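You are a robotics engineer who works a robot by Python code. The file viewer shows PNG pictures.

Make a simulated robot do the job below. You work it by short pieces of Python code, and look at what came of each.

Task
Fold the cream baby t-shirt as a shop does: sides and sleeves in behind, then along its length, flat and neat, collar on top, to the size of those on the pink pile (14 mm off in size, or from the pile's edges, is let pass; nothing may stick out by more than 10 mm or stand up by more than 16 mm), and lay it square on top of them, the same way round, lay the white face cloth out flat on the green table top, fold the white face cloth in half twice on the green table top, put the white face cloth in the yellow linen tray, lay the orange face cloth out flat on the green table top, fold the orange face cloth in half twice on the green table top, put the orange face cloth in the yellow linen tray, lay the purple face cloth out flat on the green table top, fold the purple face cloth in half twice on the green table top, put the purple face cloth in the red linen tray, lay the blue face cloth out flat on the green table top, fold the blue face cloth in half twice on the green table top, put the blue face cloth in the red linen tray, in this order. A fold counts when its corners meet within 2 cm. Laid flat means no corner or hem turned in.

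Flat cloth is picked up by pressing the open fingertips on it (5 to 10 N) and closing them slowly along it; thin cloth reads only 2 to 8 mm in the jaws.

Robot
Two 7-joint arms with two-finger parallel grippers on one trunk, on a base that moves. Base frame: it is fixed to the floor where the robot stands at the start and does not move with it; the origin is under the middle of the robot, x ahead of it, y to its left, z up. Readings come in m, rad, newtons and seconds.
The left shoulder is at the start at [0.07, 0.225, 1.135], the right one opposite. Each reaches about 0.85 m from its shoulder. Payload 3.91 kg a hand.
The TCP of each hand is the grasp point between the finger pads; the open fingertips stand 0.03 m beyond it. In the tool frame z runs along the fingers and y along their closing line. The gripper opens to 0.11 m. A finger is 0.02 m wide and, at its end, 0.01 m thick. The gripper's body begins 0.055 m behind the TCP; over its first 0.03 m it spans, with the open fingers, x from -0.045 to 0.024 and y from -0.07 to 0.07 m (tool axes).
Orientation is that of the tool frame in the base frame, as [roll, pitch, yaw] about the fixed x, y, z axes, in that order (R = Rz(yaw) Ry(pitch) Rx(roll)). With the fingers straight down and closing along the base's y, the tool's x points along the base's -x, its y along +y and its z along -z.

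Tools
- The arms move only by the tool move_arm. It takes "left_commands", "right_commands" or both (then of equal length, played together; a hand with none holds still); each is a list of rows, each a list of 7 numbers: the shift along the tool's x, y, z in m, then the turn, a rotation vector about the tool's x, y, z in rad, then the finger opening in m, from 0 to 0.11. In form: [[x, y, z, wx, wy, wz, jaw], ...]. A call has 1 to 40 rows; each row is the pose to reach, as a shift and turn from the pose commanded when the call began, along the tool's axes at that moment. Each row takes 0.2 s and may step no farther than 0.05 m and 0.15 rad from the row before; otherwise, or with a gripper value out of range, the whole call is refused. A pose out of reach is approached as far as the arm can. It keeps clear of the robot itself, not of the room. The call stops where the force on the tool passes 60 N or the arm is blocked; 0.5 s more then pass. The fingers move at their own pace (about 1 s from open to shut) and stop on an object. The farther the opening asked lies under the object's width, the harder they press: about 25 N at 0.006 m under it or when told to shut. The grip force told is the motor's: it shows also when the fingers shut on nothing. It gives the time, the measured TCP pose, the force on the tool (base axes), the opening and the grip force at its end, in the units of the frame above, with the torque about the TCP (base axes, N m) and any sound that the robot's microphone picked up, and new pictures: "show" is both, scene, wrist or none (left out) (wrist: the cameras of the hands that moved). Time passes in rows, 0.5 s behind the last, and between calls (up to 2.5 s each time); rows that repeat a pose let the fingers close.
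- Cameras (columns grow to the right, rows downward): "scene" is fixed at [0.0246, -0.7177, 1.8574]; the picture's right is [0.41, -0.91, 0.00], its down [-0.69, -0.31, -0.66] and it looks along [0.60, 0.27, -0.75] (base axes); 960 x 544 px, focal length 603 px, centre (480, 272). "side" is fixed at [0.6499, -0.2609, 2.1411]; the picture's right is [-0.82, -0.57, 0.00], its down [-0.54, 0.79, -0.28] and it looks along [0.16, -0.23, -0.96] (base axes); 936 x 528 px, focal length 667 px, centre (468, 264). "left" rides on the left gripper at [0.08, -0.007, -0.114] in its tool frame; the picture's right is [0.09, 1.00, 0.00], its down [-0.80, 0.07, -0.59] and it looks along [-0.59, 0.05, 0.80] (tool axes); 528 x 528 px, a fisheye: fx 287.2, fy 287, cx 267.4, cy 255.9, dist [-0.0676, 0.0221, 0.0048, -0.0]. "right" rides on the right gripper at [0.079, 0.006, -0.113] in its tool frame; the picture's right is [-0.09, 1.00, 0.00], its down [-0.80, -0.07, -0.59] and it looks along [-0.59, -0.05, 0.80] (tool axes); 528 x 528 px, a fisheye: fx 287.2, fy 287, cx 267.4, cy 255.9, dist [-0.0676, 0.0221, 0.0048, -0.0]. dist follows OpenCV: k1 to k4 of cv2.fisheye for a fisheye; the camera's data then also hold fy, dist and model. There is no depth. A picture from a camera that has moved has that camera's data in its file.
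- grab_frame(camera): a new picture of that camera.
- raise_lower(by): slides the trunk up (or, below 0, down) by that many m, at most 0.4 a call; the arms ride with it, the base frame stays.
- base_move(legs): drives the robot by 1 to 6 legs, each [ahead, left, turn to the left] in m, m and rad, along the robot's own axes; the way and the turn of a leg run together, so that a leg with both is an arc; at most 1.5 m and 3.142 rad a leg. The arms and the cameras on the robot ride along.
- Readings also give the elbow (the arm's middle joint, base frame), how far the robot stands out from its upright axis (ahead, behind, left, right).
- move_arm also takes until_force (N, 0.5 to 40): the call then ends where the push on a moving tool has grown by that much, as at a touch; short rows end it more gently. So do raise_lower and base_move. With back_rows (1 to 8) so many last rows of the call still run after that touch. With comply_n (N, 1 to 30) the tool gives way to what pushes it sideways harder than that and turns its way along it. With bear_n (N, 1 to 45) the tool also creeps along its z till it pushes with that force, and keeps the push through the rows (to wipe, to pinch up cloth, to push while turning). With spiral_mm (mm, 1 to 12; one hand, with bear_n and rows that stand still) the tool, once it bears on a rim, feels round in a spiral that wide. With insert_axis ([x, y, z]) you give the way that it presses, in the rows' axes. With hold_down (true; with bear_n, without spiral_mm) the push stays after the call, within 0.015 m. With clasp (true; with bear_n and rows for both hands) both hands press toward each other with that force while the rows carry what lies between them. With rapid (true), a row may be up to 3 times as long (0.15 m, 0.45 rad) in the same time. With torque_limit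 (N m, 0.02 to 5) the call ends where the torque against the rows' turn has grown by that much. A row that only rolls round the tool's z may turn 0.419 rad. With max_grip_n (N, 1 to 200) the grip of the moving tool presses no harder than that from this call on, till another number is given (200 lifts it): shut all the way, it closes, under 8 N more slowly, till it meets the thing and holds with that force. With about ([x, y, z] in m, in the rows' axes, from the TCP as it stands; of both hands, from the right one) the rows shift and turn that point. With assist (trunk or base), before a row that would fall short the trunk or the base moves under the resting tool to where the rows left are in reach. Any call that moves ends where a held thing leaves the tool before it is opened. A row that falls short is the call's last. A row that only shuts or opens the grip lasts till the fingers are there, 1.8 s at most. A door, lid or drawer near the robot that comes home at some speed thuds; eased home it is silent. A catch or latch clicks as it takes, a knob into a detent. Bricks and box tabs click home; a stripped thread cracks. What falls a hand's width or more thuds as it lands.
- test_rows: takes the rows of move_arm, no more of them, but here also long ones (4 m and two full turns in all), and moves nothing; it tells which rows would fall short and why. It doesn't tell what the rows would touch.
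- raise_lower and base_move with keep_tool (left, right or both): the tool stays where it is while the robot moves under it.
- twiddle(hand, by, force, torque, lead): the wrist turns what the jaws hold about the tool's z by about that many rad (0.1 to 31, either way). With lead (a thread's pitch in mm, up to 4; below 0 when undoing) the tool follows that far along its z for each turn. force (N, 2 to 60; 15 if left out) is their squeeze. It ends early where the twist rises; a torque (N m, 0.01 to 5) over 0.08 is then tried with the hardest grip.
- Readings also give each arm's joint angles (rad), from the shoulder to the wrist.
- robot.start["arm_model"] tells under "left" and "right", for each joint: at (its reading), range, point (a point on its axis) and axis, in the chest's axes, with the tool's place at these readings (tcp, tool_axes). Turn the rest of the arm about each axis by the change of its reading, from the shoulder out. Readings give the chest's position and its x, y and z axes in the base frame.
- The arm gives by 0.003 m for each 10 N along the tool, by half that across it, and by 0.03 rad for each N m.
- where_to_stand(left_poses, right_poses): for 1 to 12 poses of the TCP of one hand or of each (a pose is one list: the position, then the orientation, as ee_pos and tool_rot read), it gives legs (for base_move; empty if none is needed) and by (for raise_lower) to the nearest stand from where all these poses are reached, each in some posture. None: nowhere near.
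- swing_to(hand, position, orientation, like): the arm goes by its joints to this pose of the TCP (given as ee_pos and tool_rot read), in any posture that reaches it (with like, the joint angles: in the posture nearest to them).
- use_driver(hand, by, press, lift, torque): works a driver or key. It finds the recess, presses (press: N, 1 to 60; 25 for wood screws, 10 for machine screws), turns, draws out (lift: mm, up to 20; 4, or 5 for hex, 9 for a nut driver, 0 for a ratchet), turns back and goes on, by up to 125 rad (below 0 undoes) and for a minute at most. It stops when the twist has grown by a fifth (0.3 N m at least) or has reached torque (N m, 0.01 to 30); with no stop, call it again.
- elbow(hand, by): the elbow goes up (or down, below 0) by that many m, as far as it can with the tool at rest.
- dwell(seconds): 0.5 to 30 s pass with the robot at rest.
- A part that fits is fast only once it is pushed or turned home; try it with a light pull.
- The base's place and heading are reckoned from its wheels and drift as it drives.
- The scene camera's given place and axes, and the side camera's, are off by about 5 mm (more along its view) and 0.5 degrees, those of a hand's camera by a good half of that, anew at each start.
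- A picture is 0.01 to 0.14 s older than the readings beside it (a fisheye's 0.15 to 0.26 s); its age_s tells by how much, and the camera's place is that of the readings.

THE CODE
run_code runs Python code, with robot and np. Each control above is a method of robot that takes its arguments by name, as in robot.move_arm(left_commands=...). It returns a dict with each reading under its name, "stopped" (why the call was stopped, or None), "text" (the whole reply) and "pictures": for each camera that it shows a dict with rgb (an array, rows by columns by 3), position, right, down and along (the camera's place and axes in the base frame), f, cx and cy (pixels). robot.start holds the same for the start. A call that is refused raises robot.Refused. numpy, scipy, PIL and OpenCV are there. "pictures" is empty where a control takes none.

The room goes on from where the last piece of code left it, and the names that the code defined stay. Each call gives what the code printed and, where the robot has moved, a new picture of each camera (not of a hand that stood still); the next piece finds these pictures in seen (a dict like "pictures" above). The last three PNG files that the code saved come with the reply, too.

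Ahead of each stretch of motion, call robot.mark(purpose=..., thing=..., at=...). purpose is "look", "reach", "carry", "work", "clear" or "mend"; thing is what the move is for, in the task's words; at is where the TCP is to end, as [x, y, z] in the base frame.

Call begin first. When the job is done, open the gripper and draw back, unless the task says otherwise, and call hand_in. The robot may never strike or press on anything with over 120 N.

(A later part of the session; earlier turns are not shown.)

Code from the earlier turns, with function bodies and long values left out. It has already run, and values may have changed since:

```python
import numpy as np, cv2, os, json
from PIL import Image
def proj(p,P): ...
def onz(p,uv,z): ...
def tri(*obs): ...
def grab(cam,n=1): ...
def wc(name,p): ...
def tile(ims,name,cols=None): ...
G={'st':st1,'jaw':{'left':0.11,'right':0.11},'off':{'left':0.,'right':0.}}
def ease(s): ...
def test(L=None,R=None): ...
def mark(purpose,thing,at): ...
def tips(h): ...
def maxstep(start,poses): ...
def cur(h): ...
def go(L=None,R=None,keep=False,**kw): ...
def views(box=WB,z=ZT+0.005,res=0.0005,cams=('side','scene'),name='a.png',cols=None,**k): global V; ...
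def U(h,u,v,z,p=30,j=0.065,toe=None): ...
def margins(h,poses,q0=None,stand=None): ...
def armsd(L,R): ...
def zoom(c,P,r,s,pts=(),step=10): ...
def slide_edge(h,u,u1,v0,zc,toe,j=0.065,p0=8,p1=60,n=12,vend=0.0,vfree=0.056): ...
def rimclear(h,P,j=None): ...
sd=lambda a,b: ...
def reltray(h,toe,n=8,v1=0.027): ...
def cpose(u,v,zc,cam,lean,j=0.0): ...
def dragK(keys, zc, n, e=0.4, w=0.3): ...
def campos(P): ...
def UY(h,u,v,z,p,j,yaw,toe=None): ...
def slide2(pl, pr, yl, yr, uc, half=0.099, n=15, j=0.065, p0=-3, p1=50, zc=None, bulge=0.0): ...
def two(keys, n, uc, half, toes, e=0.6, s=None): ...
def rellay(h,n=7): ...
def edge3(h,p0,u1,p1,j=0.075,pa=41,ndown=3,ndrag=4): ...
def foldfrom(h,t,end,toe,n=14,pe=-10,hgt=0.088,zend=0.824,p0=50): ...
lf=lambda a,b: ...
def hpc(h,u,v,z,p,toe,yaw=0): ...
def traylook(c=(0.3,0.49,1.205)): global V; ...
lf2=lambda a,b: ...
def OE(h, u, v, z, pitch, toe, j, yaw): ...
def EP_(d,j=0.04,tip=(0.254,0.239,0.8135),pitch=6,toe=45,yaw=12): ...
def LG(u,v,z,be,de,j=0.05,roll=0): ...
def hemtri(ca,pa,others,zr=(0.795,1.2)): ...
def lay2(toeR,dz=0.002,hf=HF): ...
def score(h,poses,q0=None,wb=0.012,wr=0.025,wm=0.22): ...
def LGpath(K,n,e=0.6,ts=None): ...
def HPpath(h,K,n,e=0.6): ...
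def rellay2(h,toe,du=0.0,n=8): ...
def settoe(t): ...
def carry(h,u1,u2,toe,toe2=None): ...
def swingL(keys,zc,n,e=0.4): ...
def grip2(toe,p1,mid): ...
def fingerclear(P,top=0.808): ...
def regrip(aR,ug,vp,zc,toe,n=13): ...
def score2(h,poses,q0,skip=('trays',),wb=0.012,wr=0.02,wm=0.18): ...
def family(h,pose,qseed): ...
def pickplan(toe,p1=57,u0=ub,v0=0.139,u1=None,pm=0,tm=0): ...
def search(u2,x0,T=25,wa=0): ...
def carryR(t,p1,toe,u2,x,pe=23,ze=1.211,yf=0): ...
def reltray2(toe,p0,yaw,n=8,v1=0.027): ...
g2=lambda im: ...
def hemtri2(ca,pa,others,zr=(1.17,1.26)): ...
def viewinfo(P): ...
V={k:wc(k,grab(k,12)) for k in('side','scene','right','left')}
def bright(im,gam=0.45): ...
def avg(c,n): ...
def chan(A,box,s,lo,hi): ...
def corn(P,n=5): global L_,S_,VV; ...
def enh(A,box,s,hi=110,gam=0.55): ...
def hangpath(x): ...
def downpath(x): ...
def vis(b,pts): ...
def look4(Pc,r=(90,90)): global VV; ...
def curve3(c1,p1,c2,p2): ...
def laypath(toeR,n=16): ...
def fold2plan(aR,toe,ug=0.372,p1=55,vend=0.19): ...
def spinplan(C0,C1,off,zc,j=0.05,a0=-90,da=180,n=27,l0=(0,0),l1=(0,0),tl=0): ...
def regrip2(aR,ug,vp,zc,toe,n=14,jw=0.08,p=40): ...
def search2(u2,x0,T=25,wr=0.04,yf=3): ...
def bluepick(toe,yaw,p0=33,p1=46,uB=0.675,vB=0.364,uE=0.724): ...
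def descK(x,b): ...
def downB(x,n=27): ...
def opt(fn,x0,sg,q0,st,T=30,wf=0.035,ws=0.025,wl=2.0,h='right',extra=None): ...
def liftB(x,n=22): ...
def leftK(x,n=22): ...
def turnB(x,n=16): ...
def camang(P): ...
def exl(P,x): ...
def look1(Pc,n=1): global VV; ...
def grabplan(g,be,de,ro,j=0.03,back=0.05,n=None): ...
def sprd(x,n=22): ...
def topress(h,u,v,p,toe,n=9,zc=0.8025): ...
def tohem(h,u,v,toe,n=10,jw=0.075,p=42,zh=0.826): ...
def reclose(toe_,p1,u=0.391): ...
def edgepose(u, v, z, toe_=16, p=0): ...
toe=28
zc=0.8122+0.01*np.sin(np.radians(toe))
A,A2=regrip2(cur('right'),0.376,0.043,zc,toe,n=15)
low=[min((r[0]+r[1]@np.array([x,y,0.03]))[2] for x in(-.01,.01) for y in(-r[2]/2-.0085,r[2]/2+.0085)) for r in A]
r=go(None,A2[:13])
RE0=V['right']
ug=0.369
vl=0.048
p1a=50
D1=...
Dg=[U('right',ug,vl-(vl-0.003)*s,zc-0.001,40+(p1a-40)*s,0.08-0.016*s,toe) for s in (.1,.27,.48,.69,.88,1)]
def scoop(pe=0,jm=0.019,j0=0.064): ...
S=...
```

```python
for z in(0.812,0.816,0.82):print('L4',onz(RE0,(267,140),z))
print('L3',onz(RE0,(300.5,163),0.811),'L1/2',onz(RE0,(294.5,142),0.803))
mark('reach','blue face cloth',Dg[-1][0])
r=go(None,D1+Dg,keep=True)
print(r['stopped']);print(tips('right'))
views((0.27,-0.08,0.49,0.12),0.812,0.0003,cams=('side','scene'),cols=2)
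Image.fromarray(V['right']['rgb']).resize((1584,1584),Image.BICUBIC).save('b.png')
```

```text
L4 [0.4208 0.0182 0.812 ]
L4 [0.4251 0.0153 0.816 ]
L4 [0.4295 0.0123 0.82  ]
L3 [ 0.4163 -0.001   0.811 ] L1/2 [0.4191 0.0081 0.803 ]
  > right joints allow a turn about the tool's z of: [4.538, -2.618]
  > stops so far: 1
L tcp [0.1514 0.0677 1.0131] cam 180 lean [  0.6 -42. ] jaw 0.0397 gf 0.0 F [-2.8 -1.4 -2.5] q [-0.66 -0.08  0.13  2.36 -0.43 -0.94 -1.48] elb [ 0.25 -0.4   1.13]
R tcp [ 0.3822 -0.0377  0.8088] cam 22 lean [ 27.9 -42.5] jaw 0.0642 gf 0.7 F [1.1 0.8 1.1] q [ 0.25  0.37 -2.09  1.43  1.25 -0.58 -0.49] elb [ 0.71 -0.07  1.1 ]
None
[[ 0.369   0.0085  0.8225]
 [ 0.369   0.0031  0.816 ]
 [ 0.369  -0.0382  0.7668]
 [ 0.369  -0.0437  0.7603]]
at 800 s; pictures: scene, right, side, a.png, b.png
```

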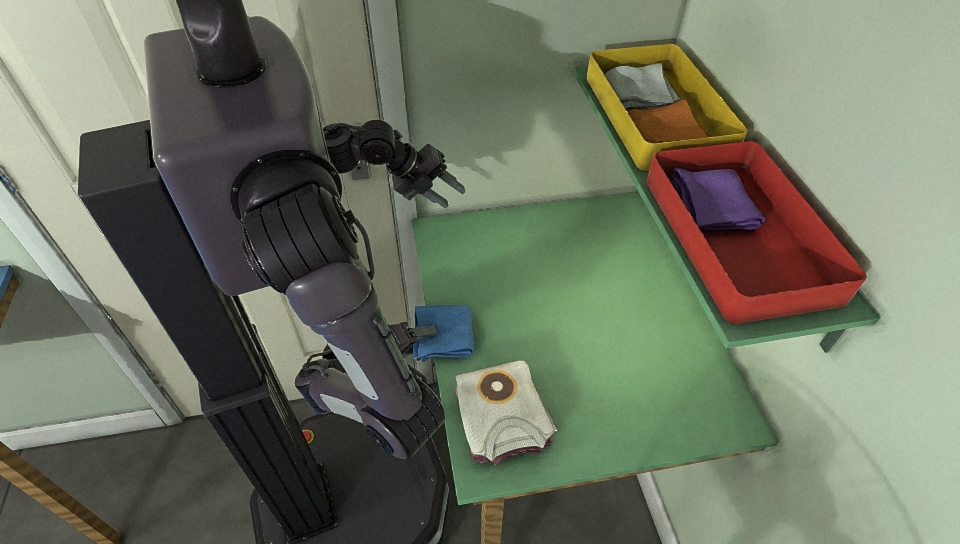

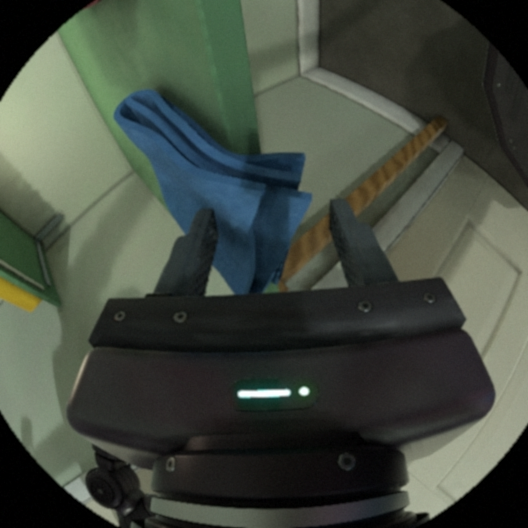

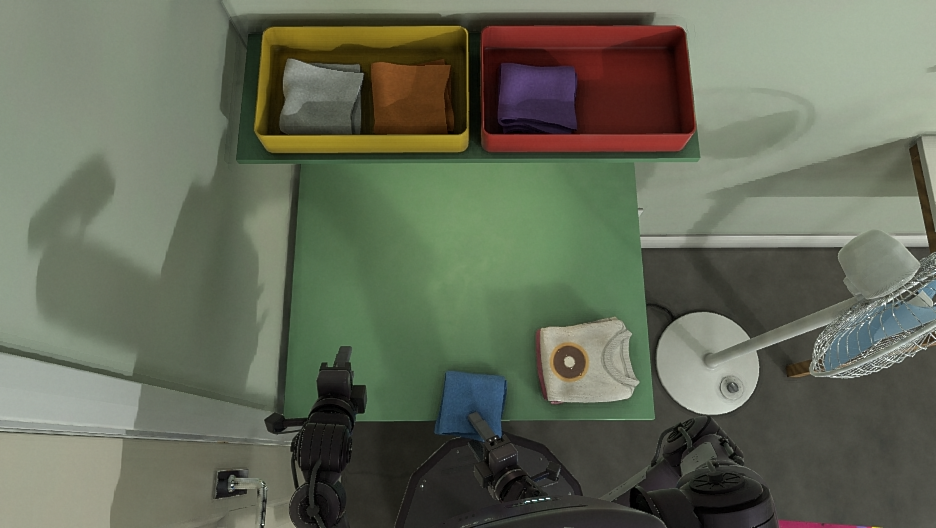

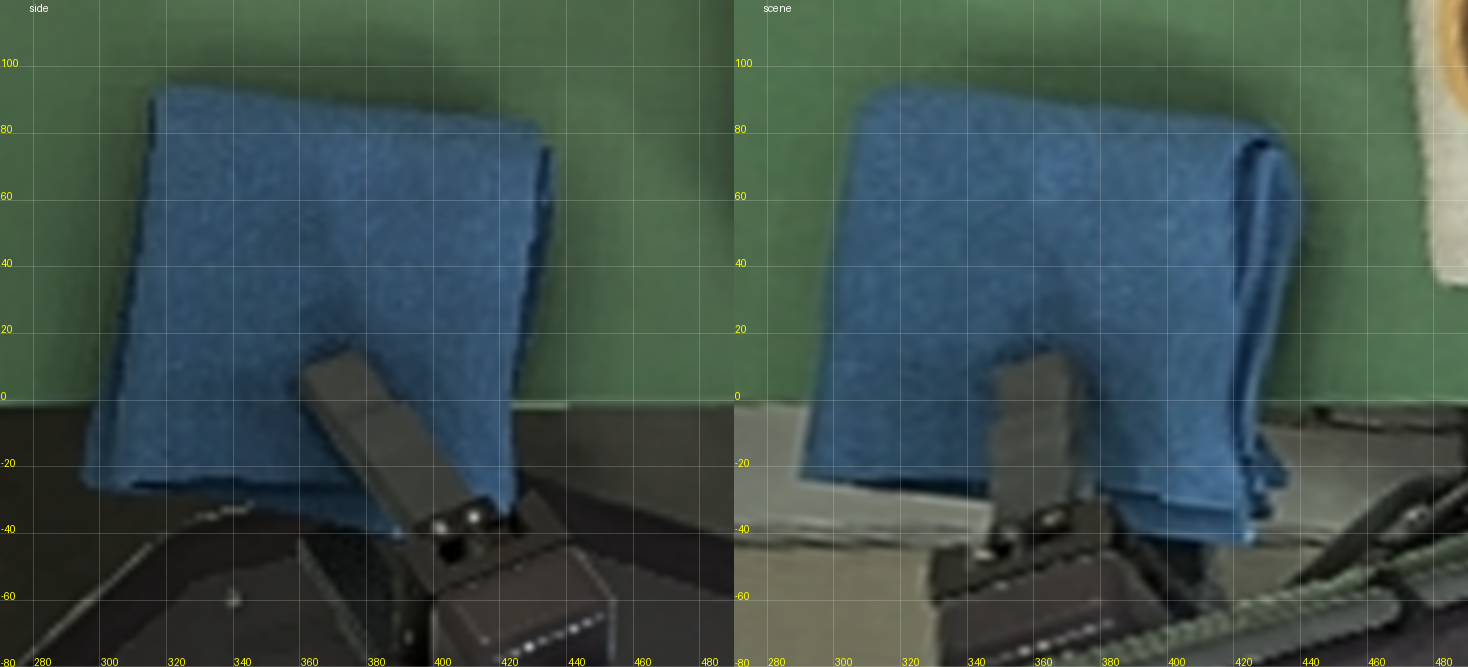

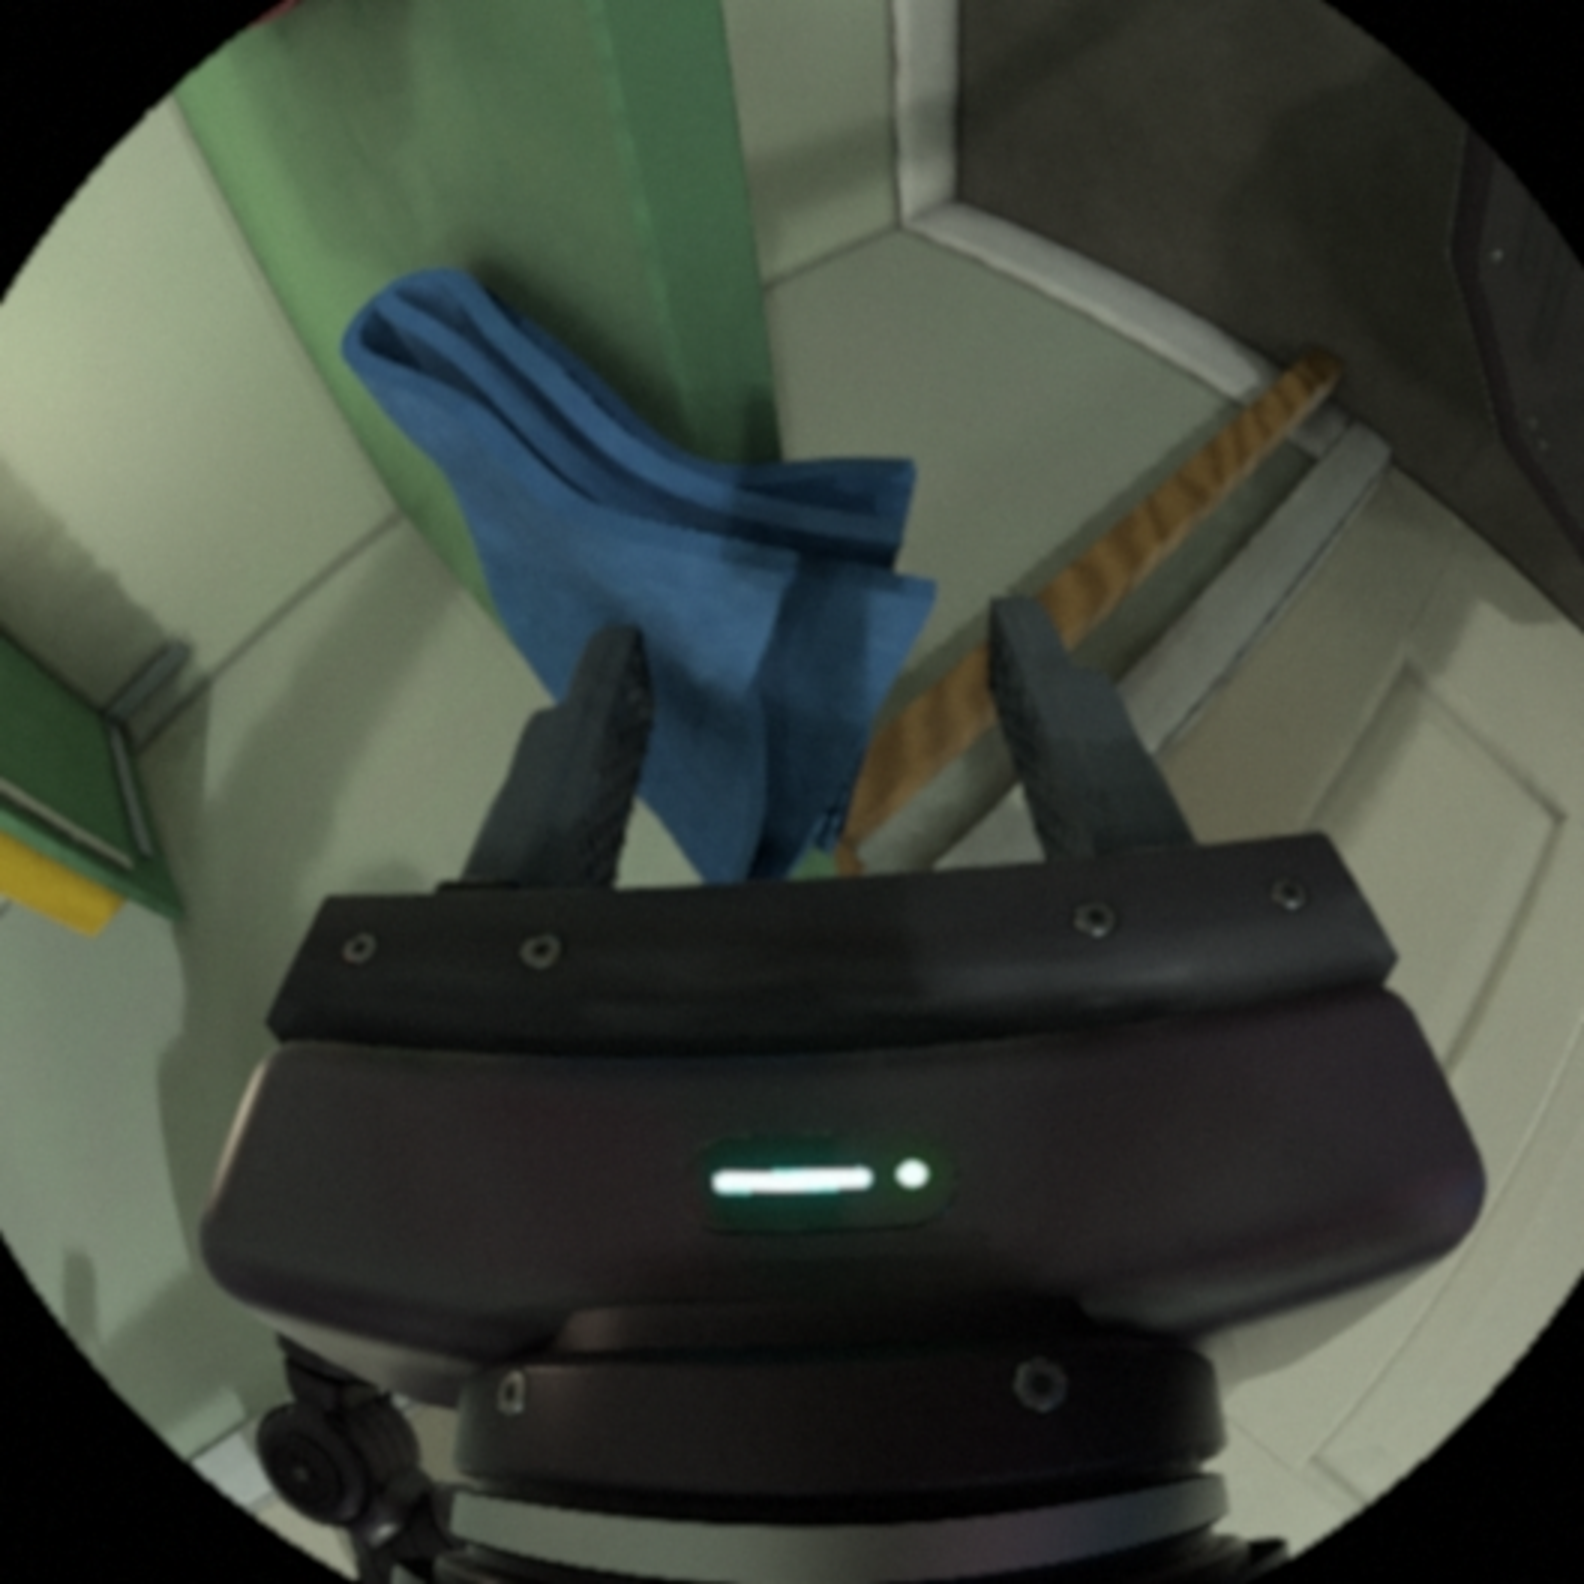

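```python
RF=V['right'];CF=V['scene']
for nm,a_,b_ in[('L1',(304,154),(0.436,-0.026)),('L2',(300,177),(0.431,-0.035)),('L3',(311,194),(0.426,-0.043)),('L4',(264,184),(0.423,-0.033))]:
    P,e=tri((RF,a_),(CF,proj(CF,(*b_,0.812))));print(nm,np.round(P,4),round(e[0],4))
tile([bright(zoom(RF,(0.39,-0.02,0.80),90,8,step=10),0.55)],'a.png',1)
```

```text
L1 [ 0.4132 -0.0256  0.7775] 0.0001
L2 [ 0.4162 -0.0353  0.7905] 0.0006
L3 [ 0.4127 -0.0432  0.7922] 0.0001
L4 [ 0.4204 -0.0324  0.8067] 0.001
at 800 s; pictures: a.png
```

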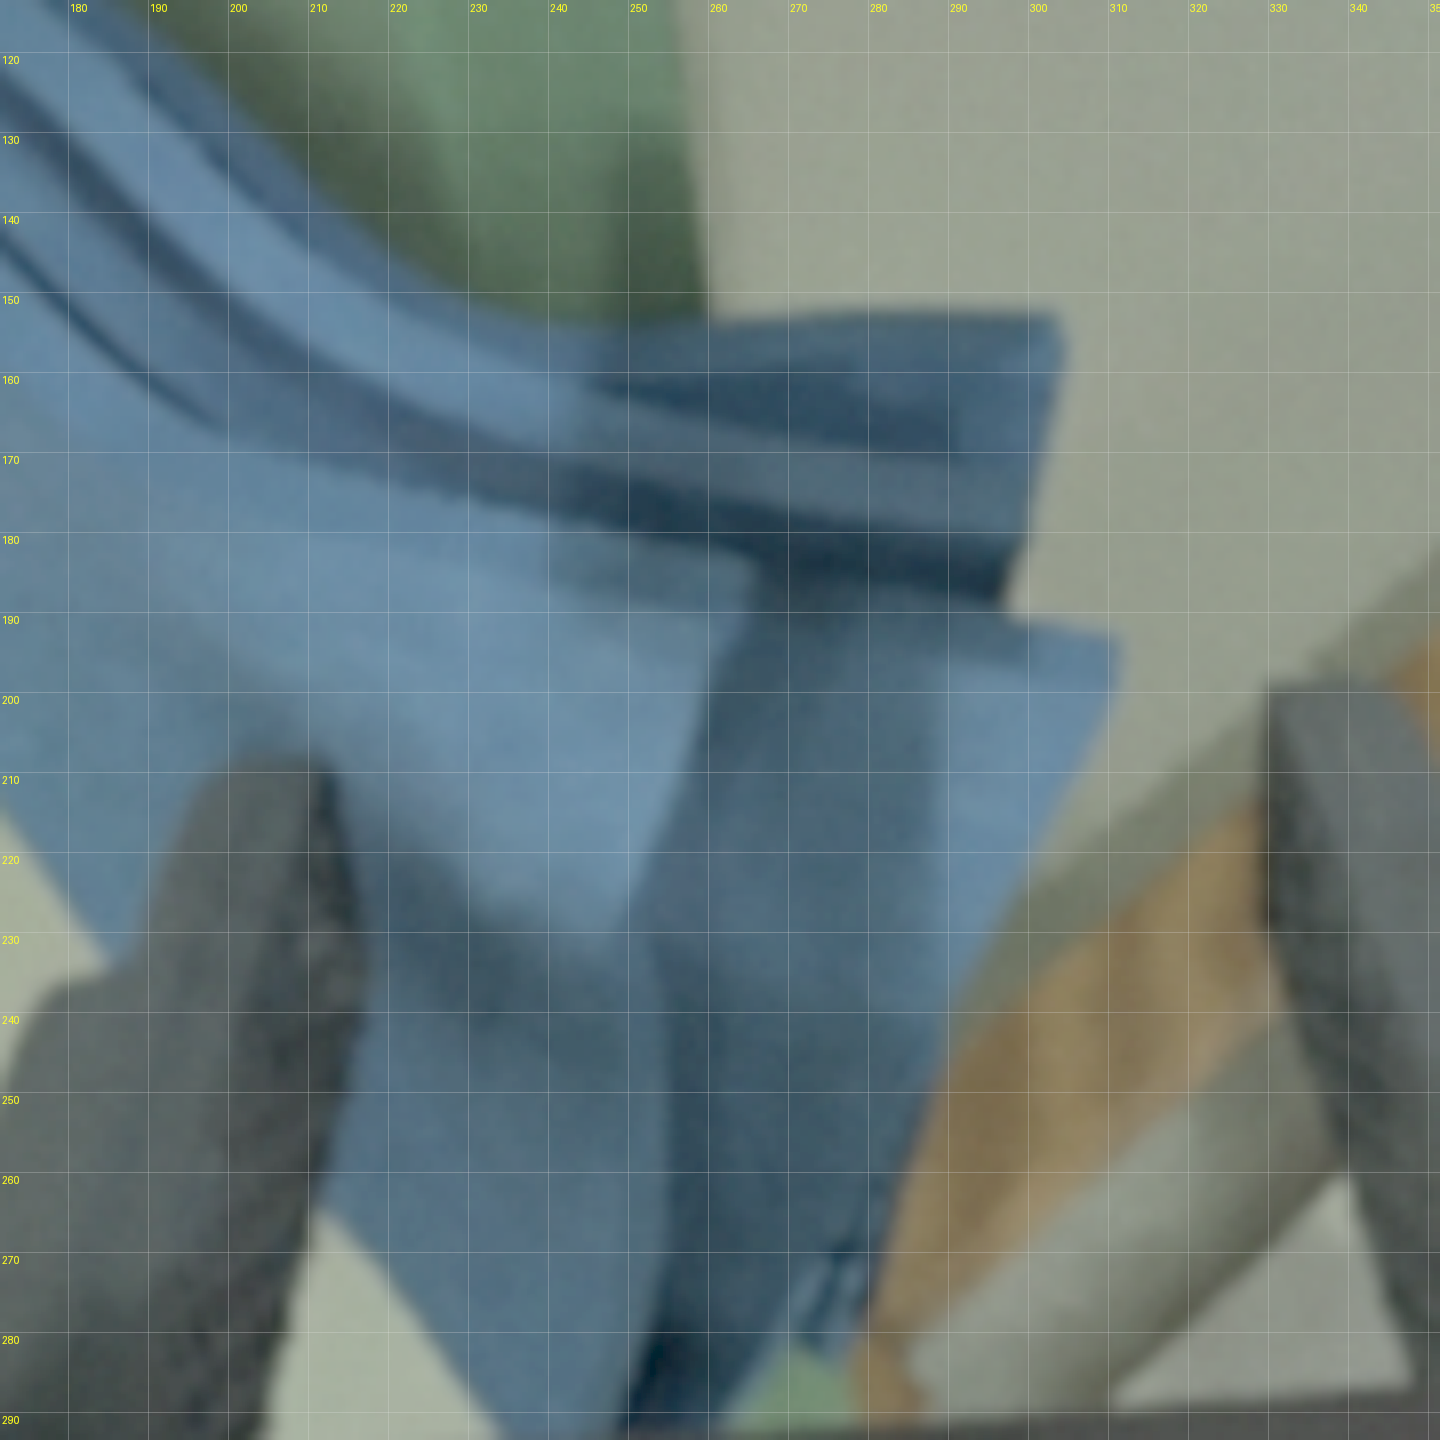

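```python
def Ut(p,j,jc=None,t_=toe,dz=0,dv=0):
    pp,R,_=U('right',ug,0.003+dv,zc+dz,p,j,t_);return(pp,R,j if jc is None else jc)
for pm in(56,60,64):
    S1=[Ut(50+(pm-50)*0.5,0.060,0.064,dz=-0.0005),Ut(pm,0.053,0.056,dz=-0.0005),Ut(pm,0.046,0.049,dz=-0.0005),Ut(pm,0.043,0.043,dz=-0.0005)]
    print(pm,maxstep(cur('right'),S1),margins('right',S1))
    print(test(None,S1))
```

```text
56 0.37399912542735647 mar 0.15@3 j4 body 0.049@1 err 0.000  q [ 0.22  0.34 -2.08  1.35  1.32 -0.5  -0.55]
every row is in reach
60 0.6233318757122605 mar 0.10@3 j4 body 0.047@1 err 0.000  q [ 0.17  0.3  -2.06  1.27  1.36 -0.44 -0.57]
every row is in reach
64 0.8726646259971648 mar 0.07@3 j4 body 0.044@1 err 0.000  q [ 0.13  0.27 -2.04  1.17  1.4  -0.38 -0.59]
every row is in reach
at 800 s; pictures: scene, side
```

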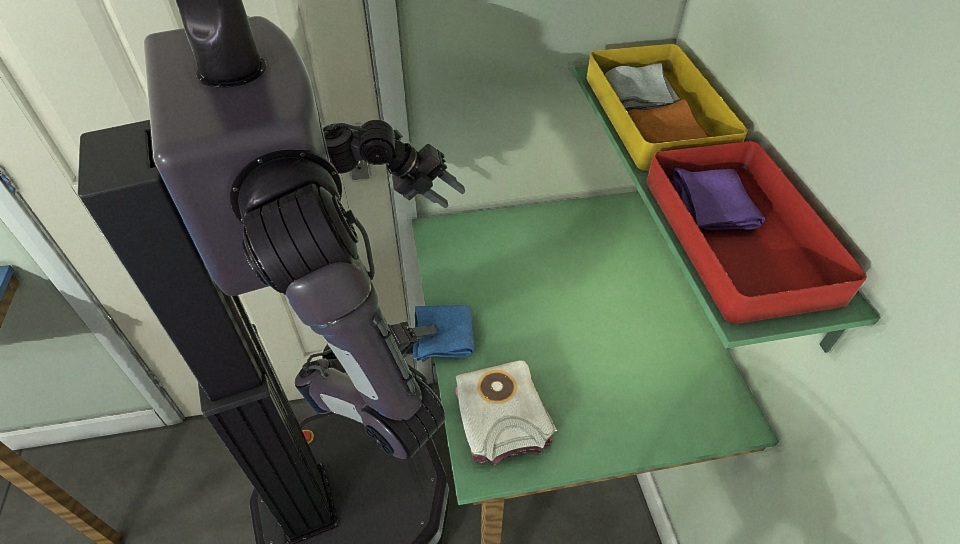

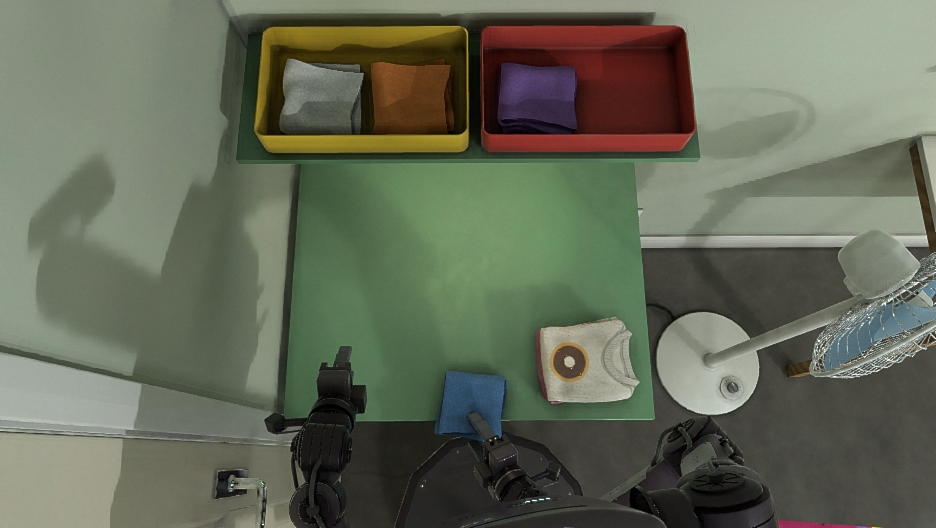

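```python
pm=60
S1=[Ut(54,0.062,0.064,dz=-0.001),Ut(59,0.057,0.056,dz=-0.001),Ut(pm,0.050,0.049,dz=-0.001),Ut(pm,0.043,0.043,dz=-0.001)]
print(maxstep(cur('right'),S1),margins('right',S1))
mark('reach','blue face cloth',S1[-1][0])
r=go(None,S1,keep=True)
print(r['stopped']);print(tips('right'))
RG=wc('right',grab('right',2))
tile([bright(zoom(RG,(0.39,-0.02,0.80),90,8,step=10),0.55)],'a.png',1)
```

```text
0.6233318757122618 mar 0.11@3 j4 body 0.047@2 err 0.000  q [ 0.17  0.3  -2.06  1.27  1.36 -0.44 -0.57]
  > right joints allow a turn about the tool's z of: [4.712, -2.443]
  > stops so far: 1
L tcp [0.1516 0.0674 1.0131] cam 180 lean [  0.6 -42. ] jaw 0.0397 gf 0.0 F [-3.1 -1.3 -2.6] q [-0.66 -0.08  0.13  2.35 -0.42 -0.94 -1.49] elb [ 0.25 -0.4   1.13]
R tcp [ 0.3819 -0.0311  0.8106] cam 25 lean [ 28.  -49.9] jaw 0.0410 gf 0.3 F [ 0.9 -0.3  0.1] q [ 0.1   0.32 -1.95  1.28  1.32 -0.36 -0.63] elb [ 0.7  -0.11  1.09]
None
[[ 0.369   0.0068  0.8224]
 [ 0.369   0.0025  0.815 ]
 [ 0.369  -0.018   0.7795]
 [ 0.369  -0.0223  0.7722]]
at 801 s; pictures: scene, right, side, a.png
```

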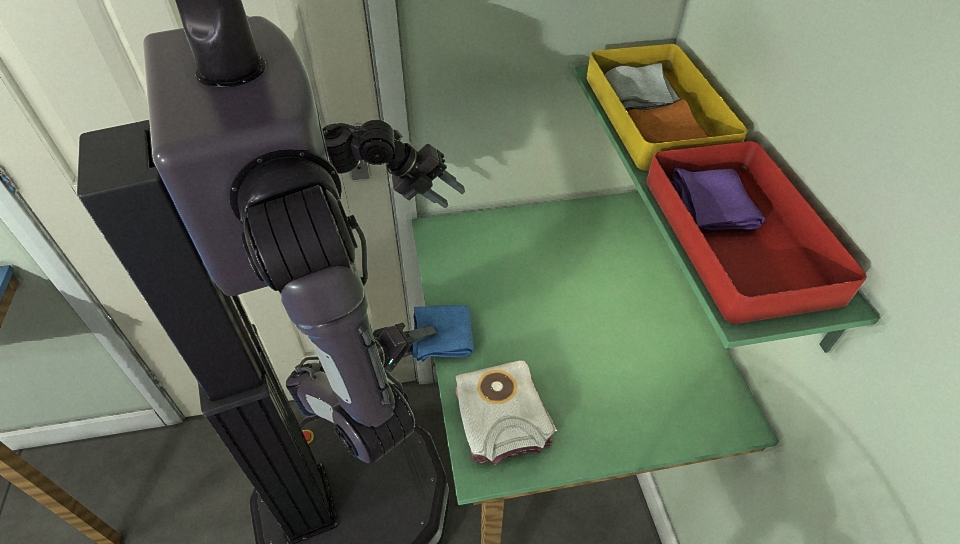

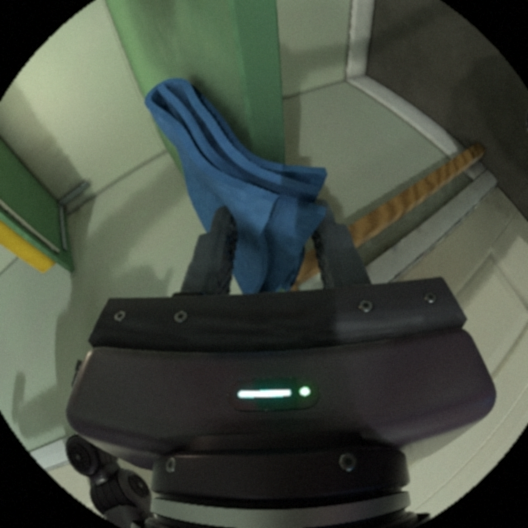

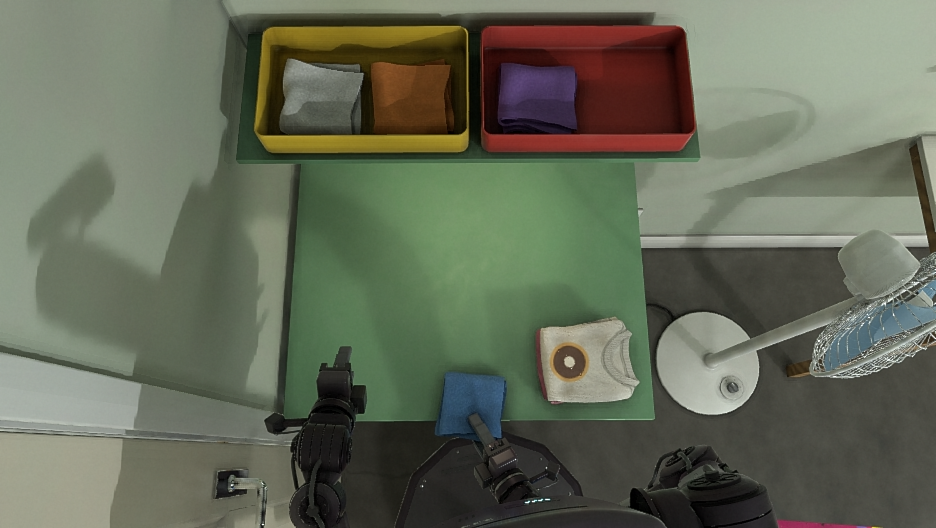

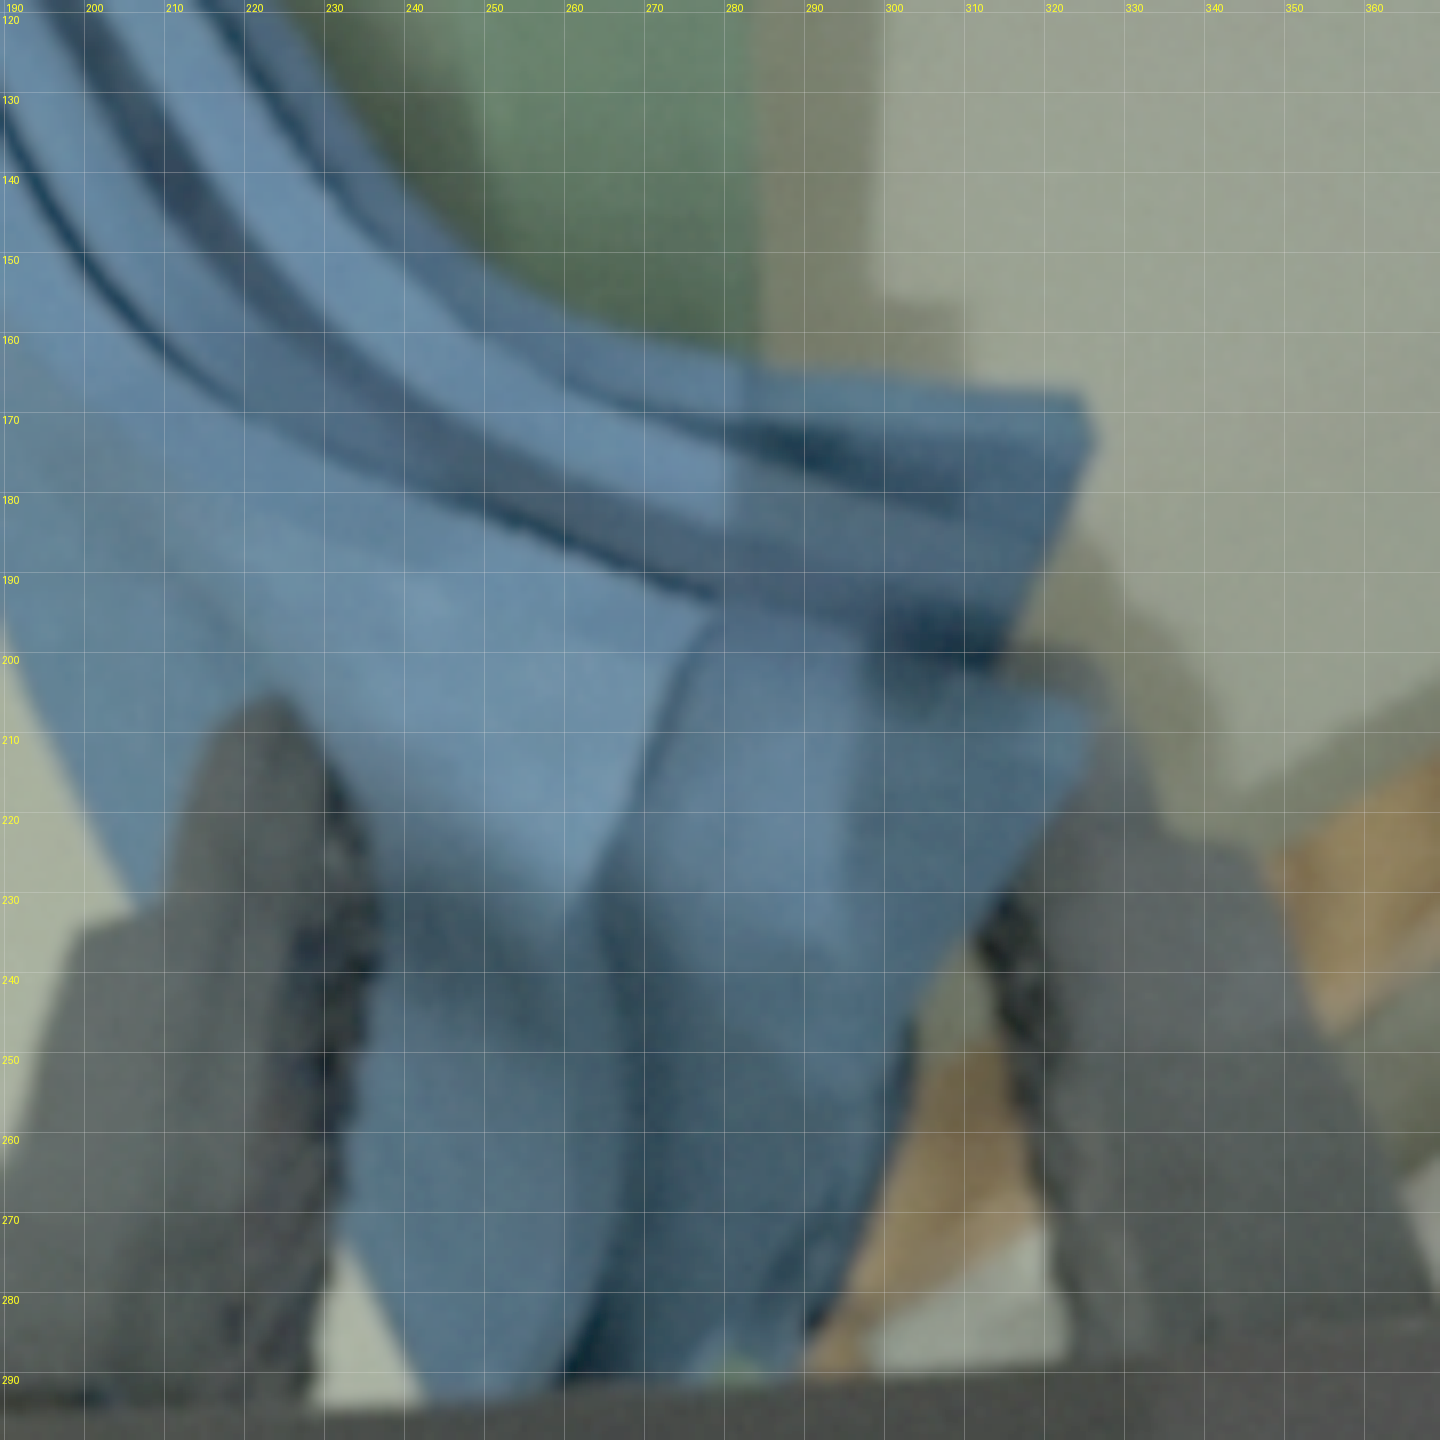

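```python
S2=[Ut(p,j,dz=dz) for p,j,dz in[(55,.0395,-.001),(48,.036,-.0005),(41,.0325,0),(34,.029,0),(27,.0256,0.0005),(20,.0222,0.0005),(13,.0188,0.001),(6,.0188,0.001),(0,.0188,0.001)]]
print(maxstep(cur('right'),S2),margins('right',S2))
mark('reach','blue face cloth',S2[-1][0])
r=go(None,S2[:4],keep=True)
print(r['stopped']);print(tips('right'))
RG=wc('right',grab('right',2))
tile([bright(zoom(RG,(0.39,-0.02,0.80),90,8,step=10),0.55)],'a.png',1)
```

```text
0.8726646259971661 mar 0.20@0 j4 body 0.051@0 err 0.000 pile 0.025 q [ 0.42  0.72 -1.46  1.85 -0.46 -0.59  0.62]
  > right joints allow a turn about the tool's z of: [4.363, -3.142]
  > stops so far: 1
L tcp [0.152  0.0679 1.0131] cam 180 lean [  0.7 -42. ] jaw 0.0397 gf 0.1 F [-3.5 -1.5 -3.1] q [-0.66 -0.08  0.13  2.36 -0.43 -0.94 -1.48] elb [ 0.25 -0.4   1.13]
R tcp [ 0.3826 -0.0234  0.8307] cam 16 lean [ 28.  -29.7] jaw 0.0274 gf 1.8 F [-0.9  0.   1.4] q [ 0.19  0.59 -1.76  1.75  0.8  -0.64 -0.42] elb [ 0.77 -0.07  1.12]
None
[[ 0.369   0.0094  0.8212]
 [ 0.369   0.0023  0.8164]
 [ 0.369  -0.0204  0.8011]
 [ 0.369  -0.0274  0.7964]]
at 803 s; pictures: scene, right, side, a.png
```

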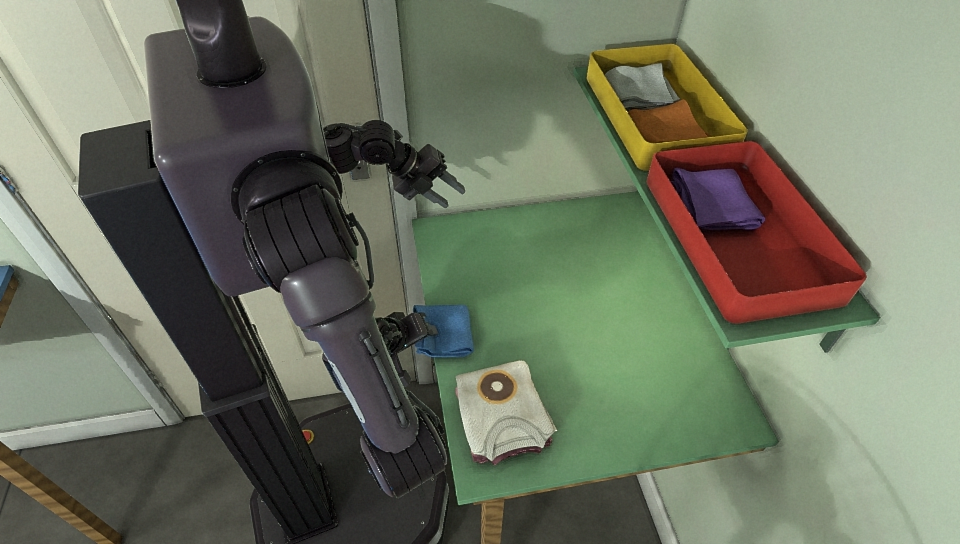

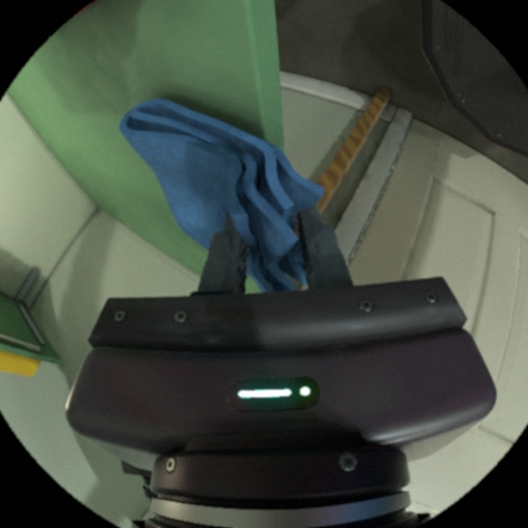

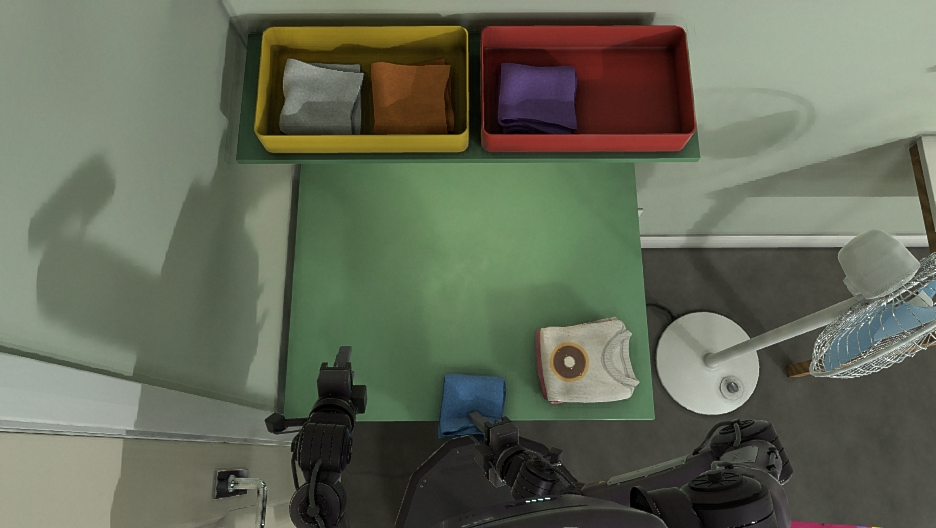

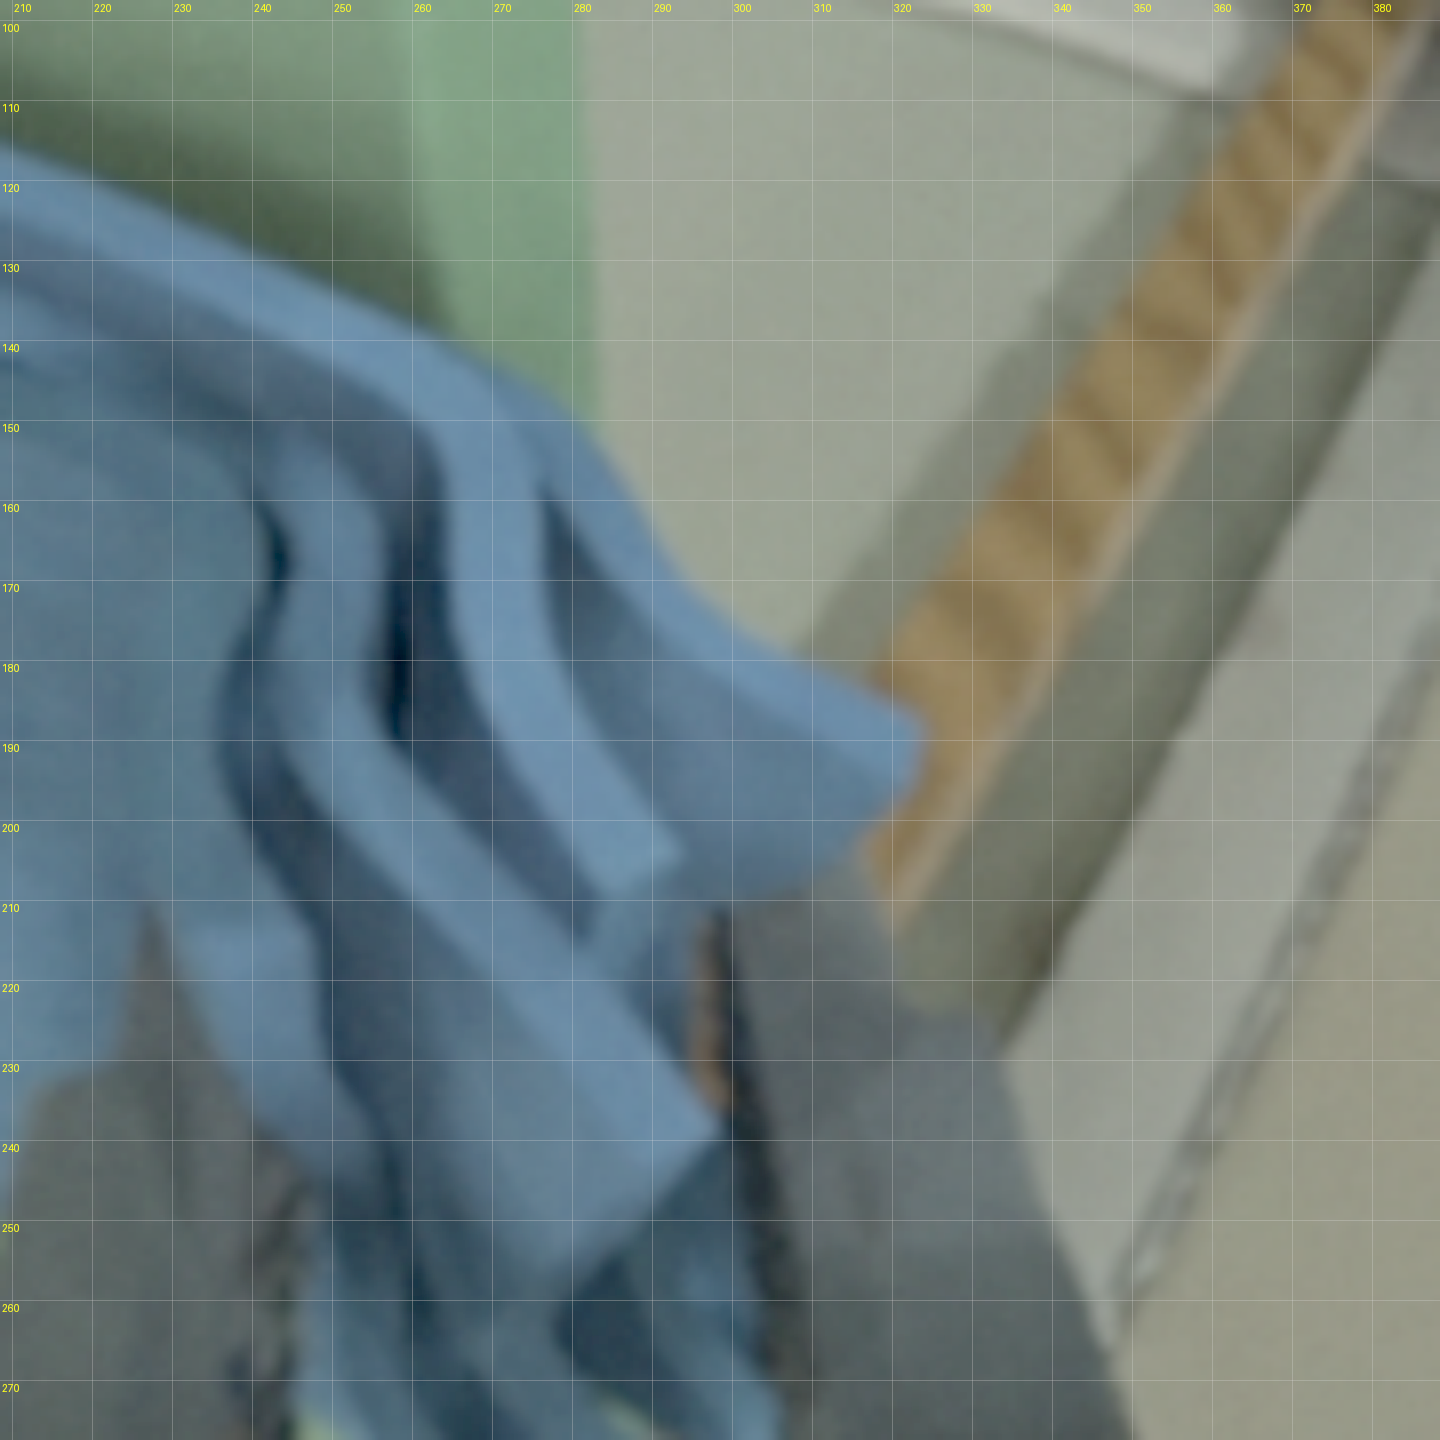

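```python
p,R,_=cur('right');j=G['st']['right_opening']
pts=[p+R@np.array([x,sy*j/2,0.03-s]) for x in(0.01,) for sy in(1,-1) for s in(0,.005,.01,.015,.02,.025,.03)]
pts2=[p+R@np.array([x,j/2,0.03-s]) for x in(-0.01,) for s in(0,.01,.02,.03)]
print(np.round([proj(RG,q) for q in pts+pts2],1))
SG=wc('side',grab('side',3));CG=wc('scene',grab('scene',3))
tile([bright(zoom(RG,(0.39,-0.015,0.81),65,7,pts+pts2,step=10),0.5),bright(zoom(CG,(0.39,-0.015,0.81),32,14,step=10),0.5),bright(zoom(SG,(0.37,-0.015,0.81),45,10,step=10),0.5),enh(zoom(RG,(0.39,-0.015,0.81),65,7,step=10)) if False else bright(zoom(RG,(0.385,-0.025,0.812),32,14,step=10),0.4)],'a.png',2)
```

```text
[[297.6 197.3]
 [298.4 201.1]
 [299.3 205.2]
 [300.3 209.6]
 [301.2 214.2]
 [302.3 219.2]
 [303.4 224.5]
 [247.8 201.1]
 [247.2 205. ]
 [246.5 209.2]
 [245.9 213.7]
 [245.2 218.4]
 [244.4 223.5]
 [243.7 228.8]
 [298.9 228.4]
 [300.5 237.7]
 [302.2 247.9]
 [304.1 259.4]]
at 803 s; pictures: a.png
```

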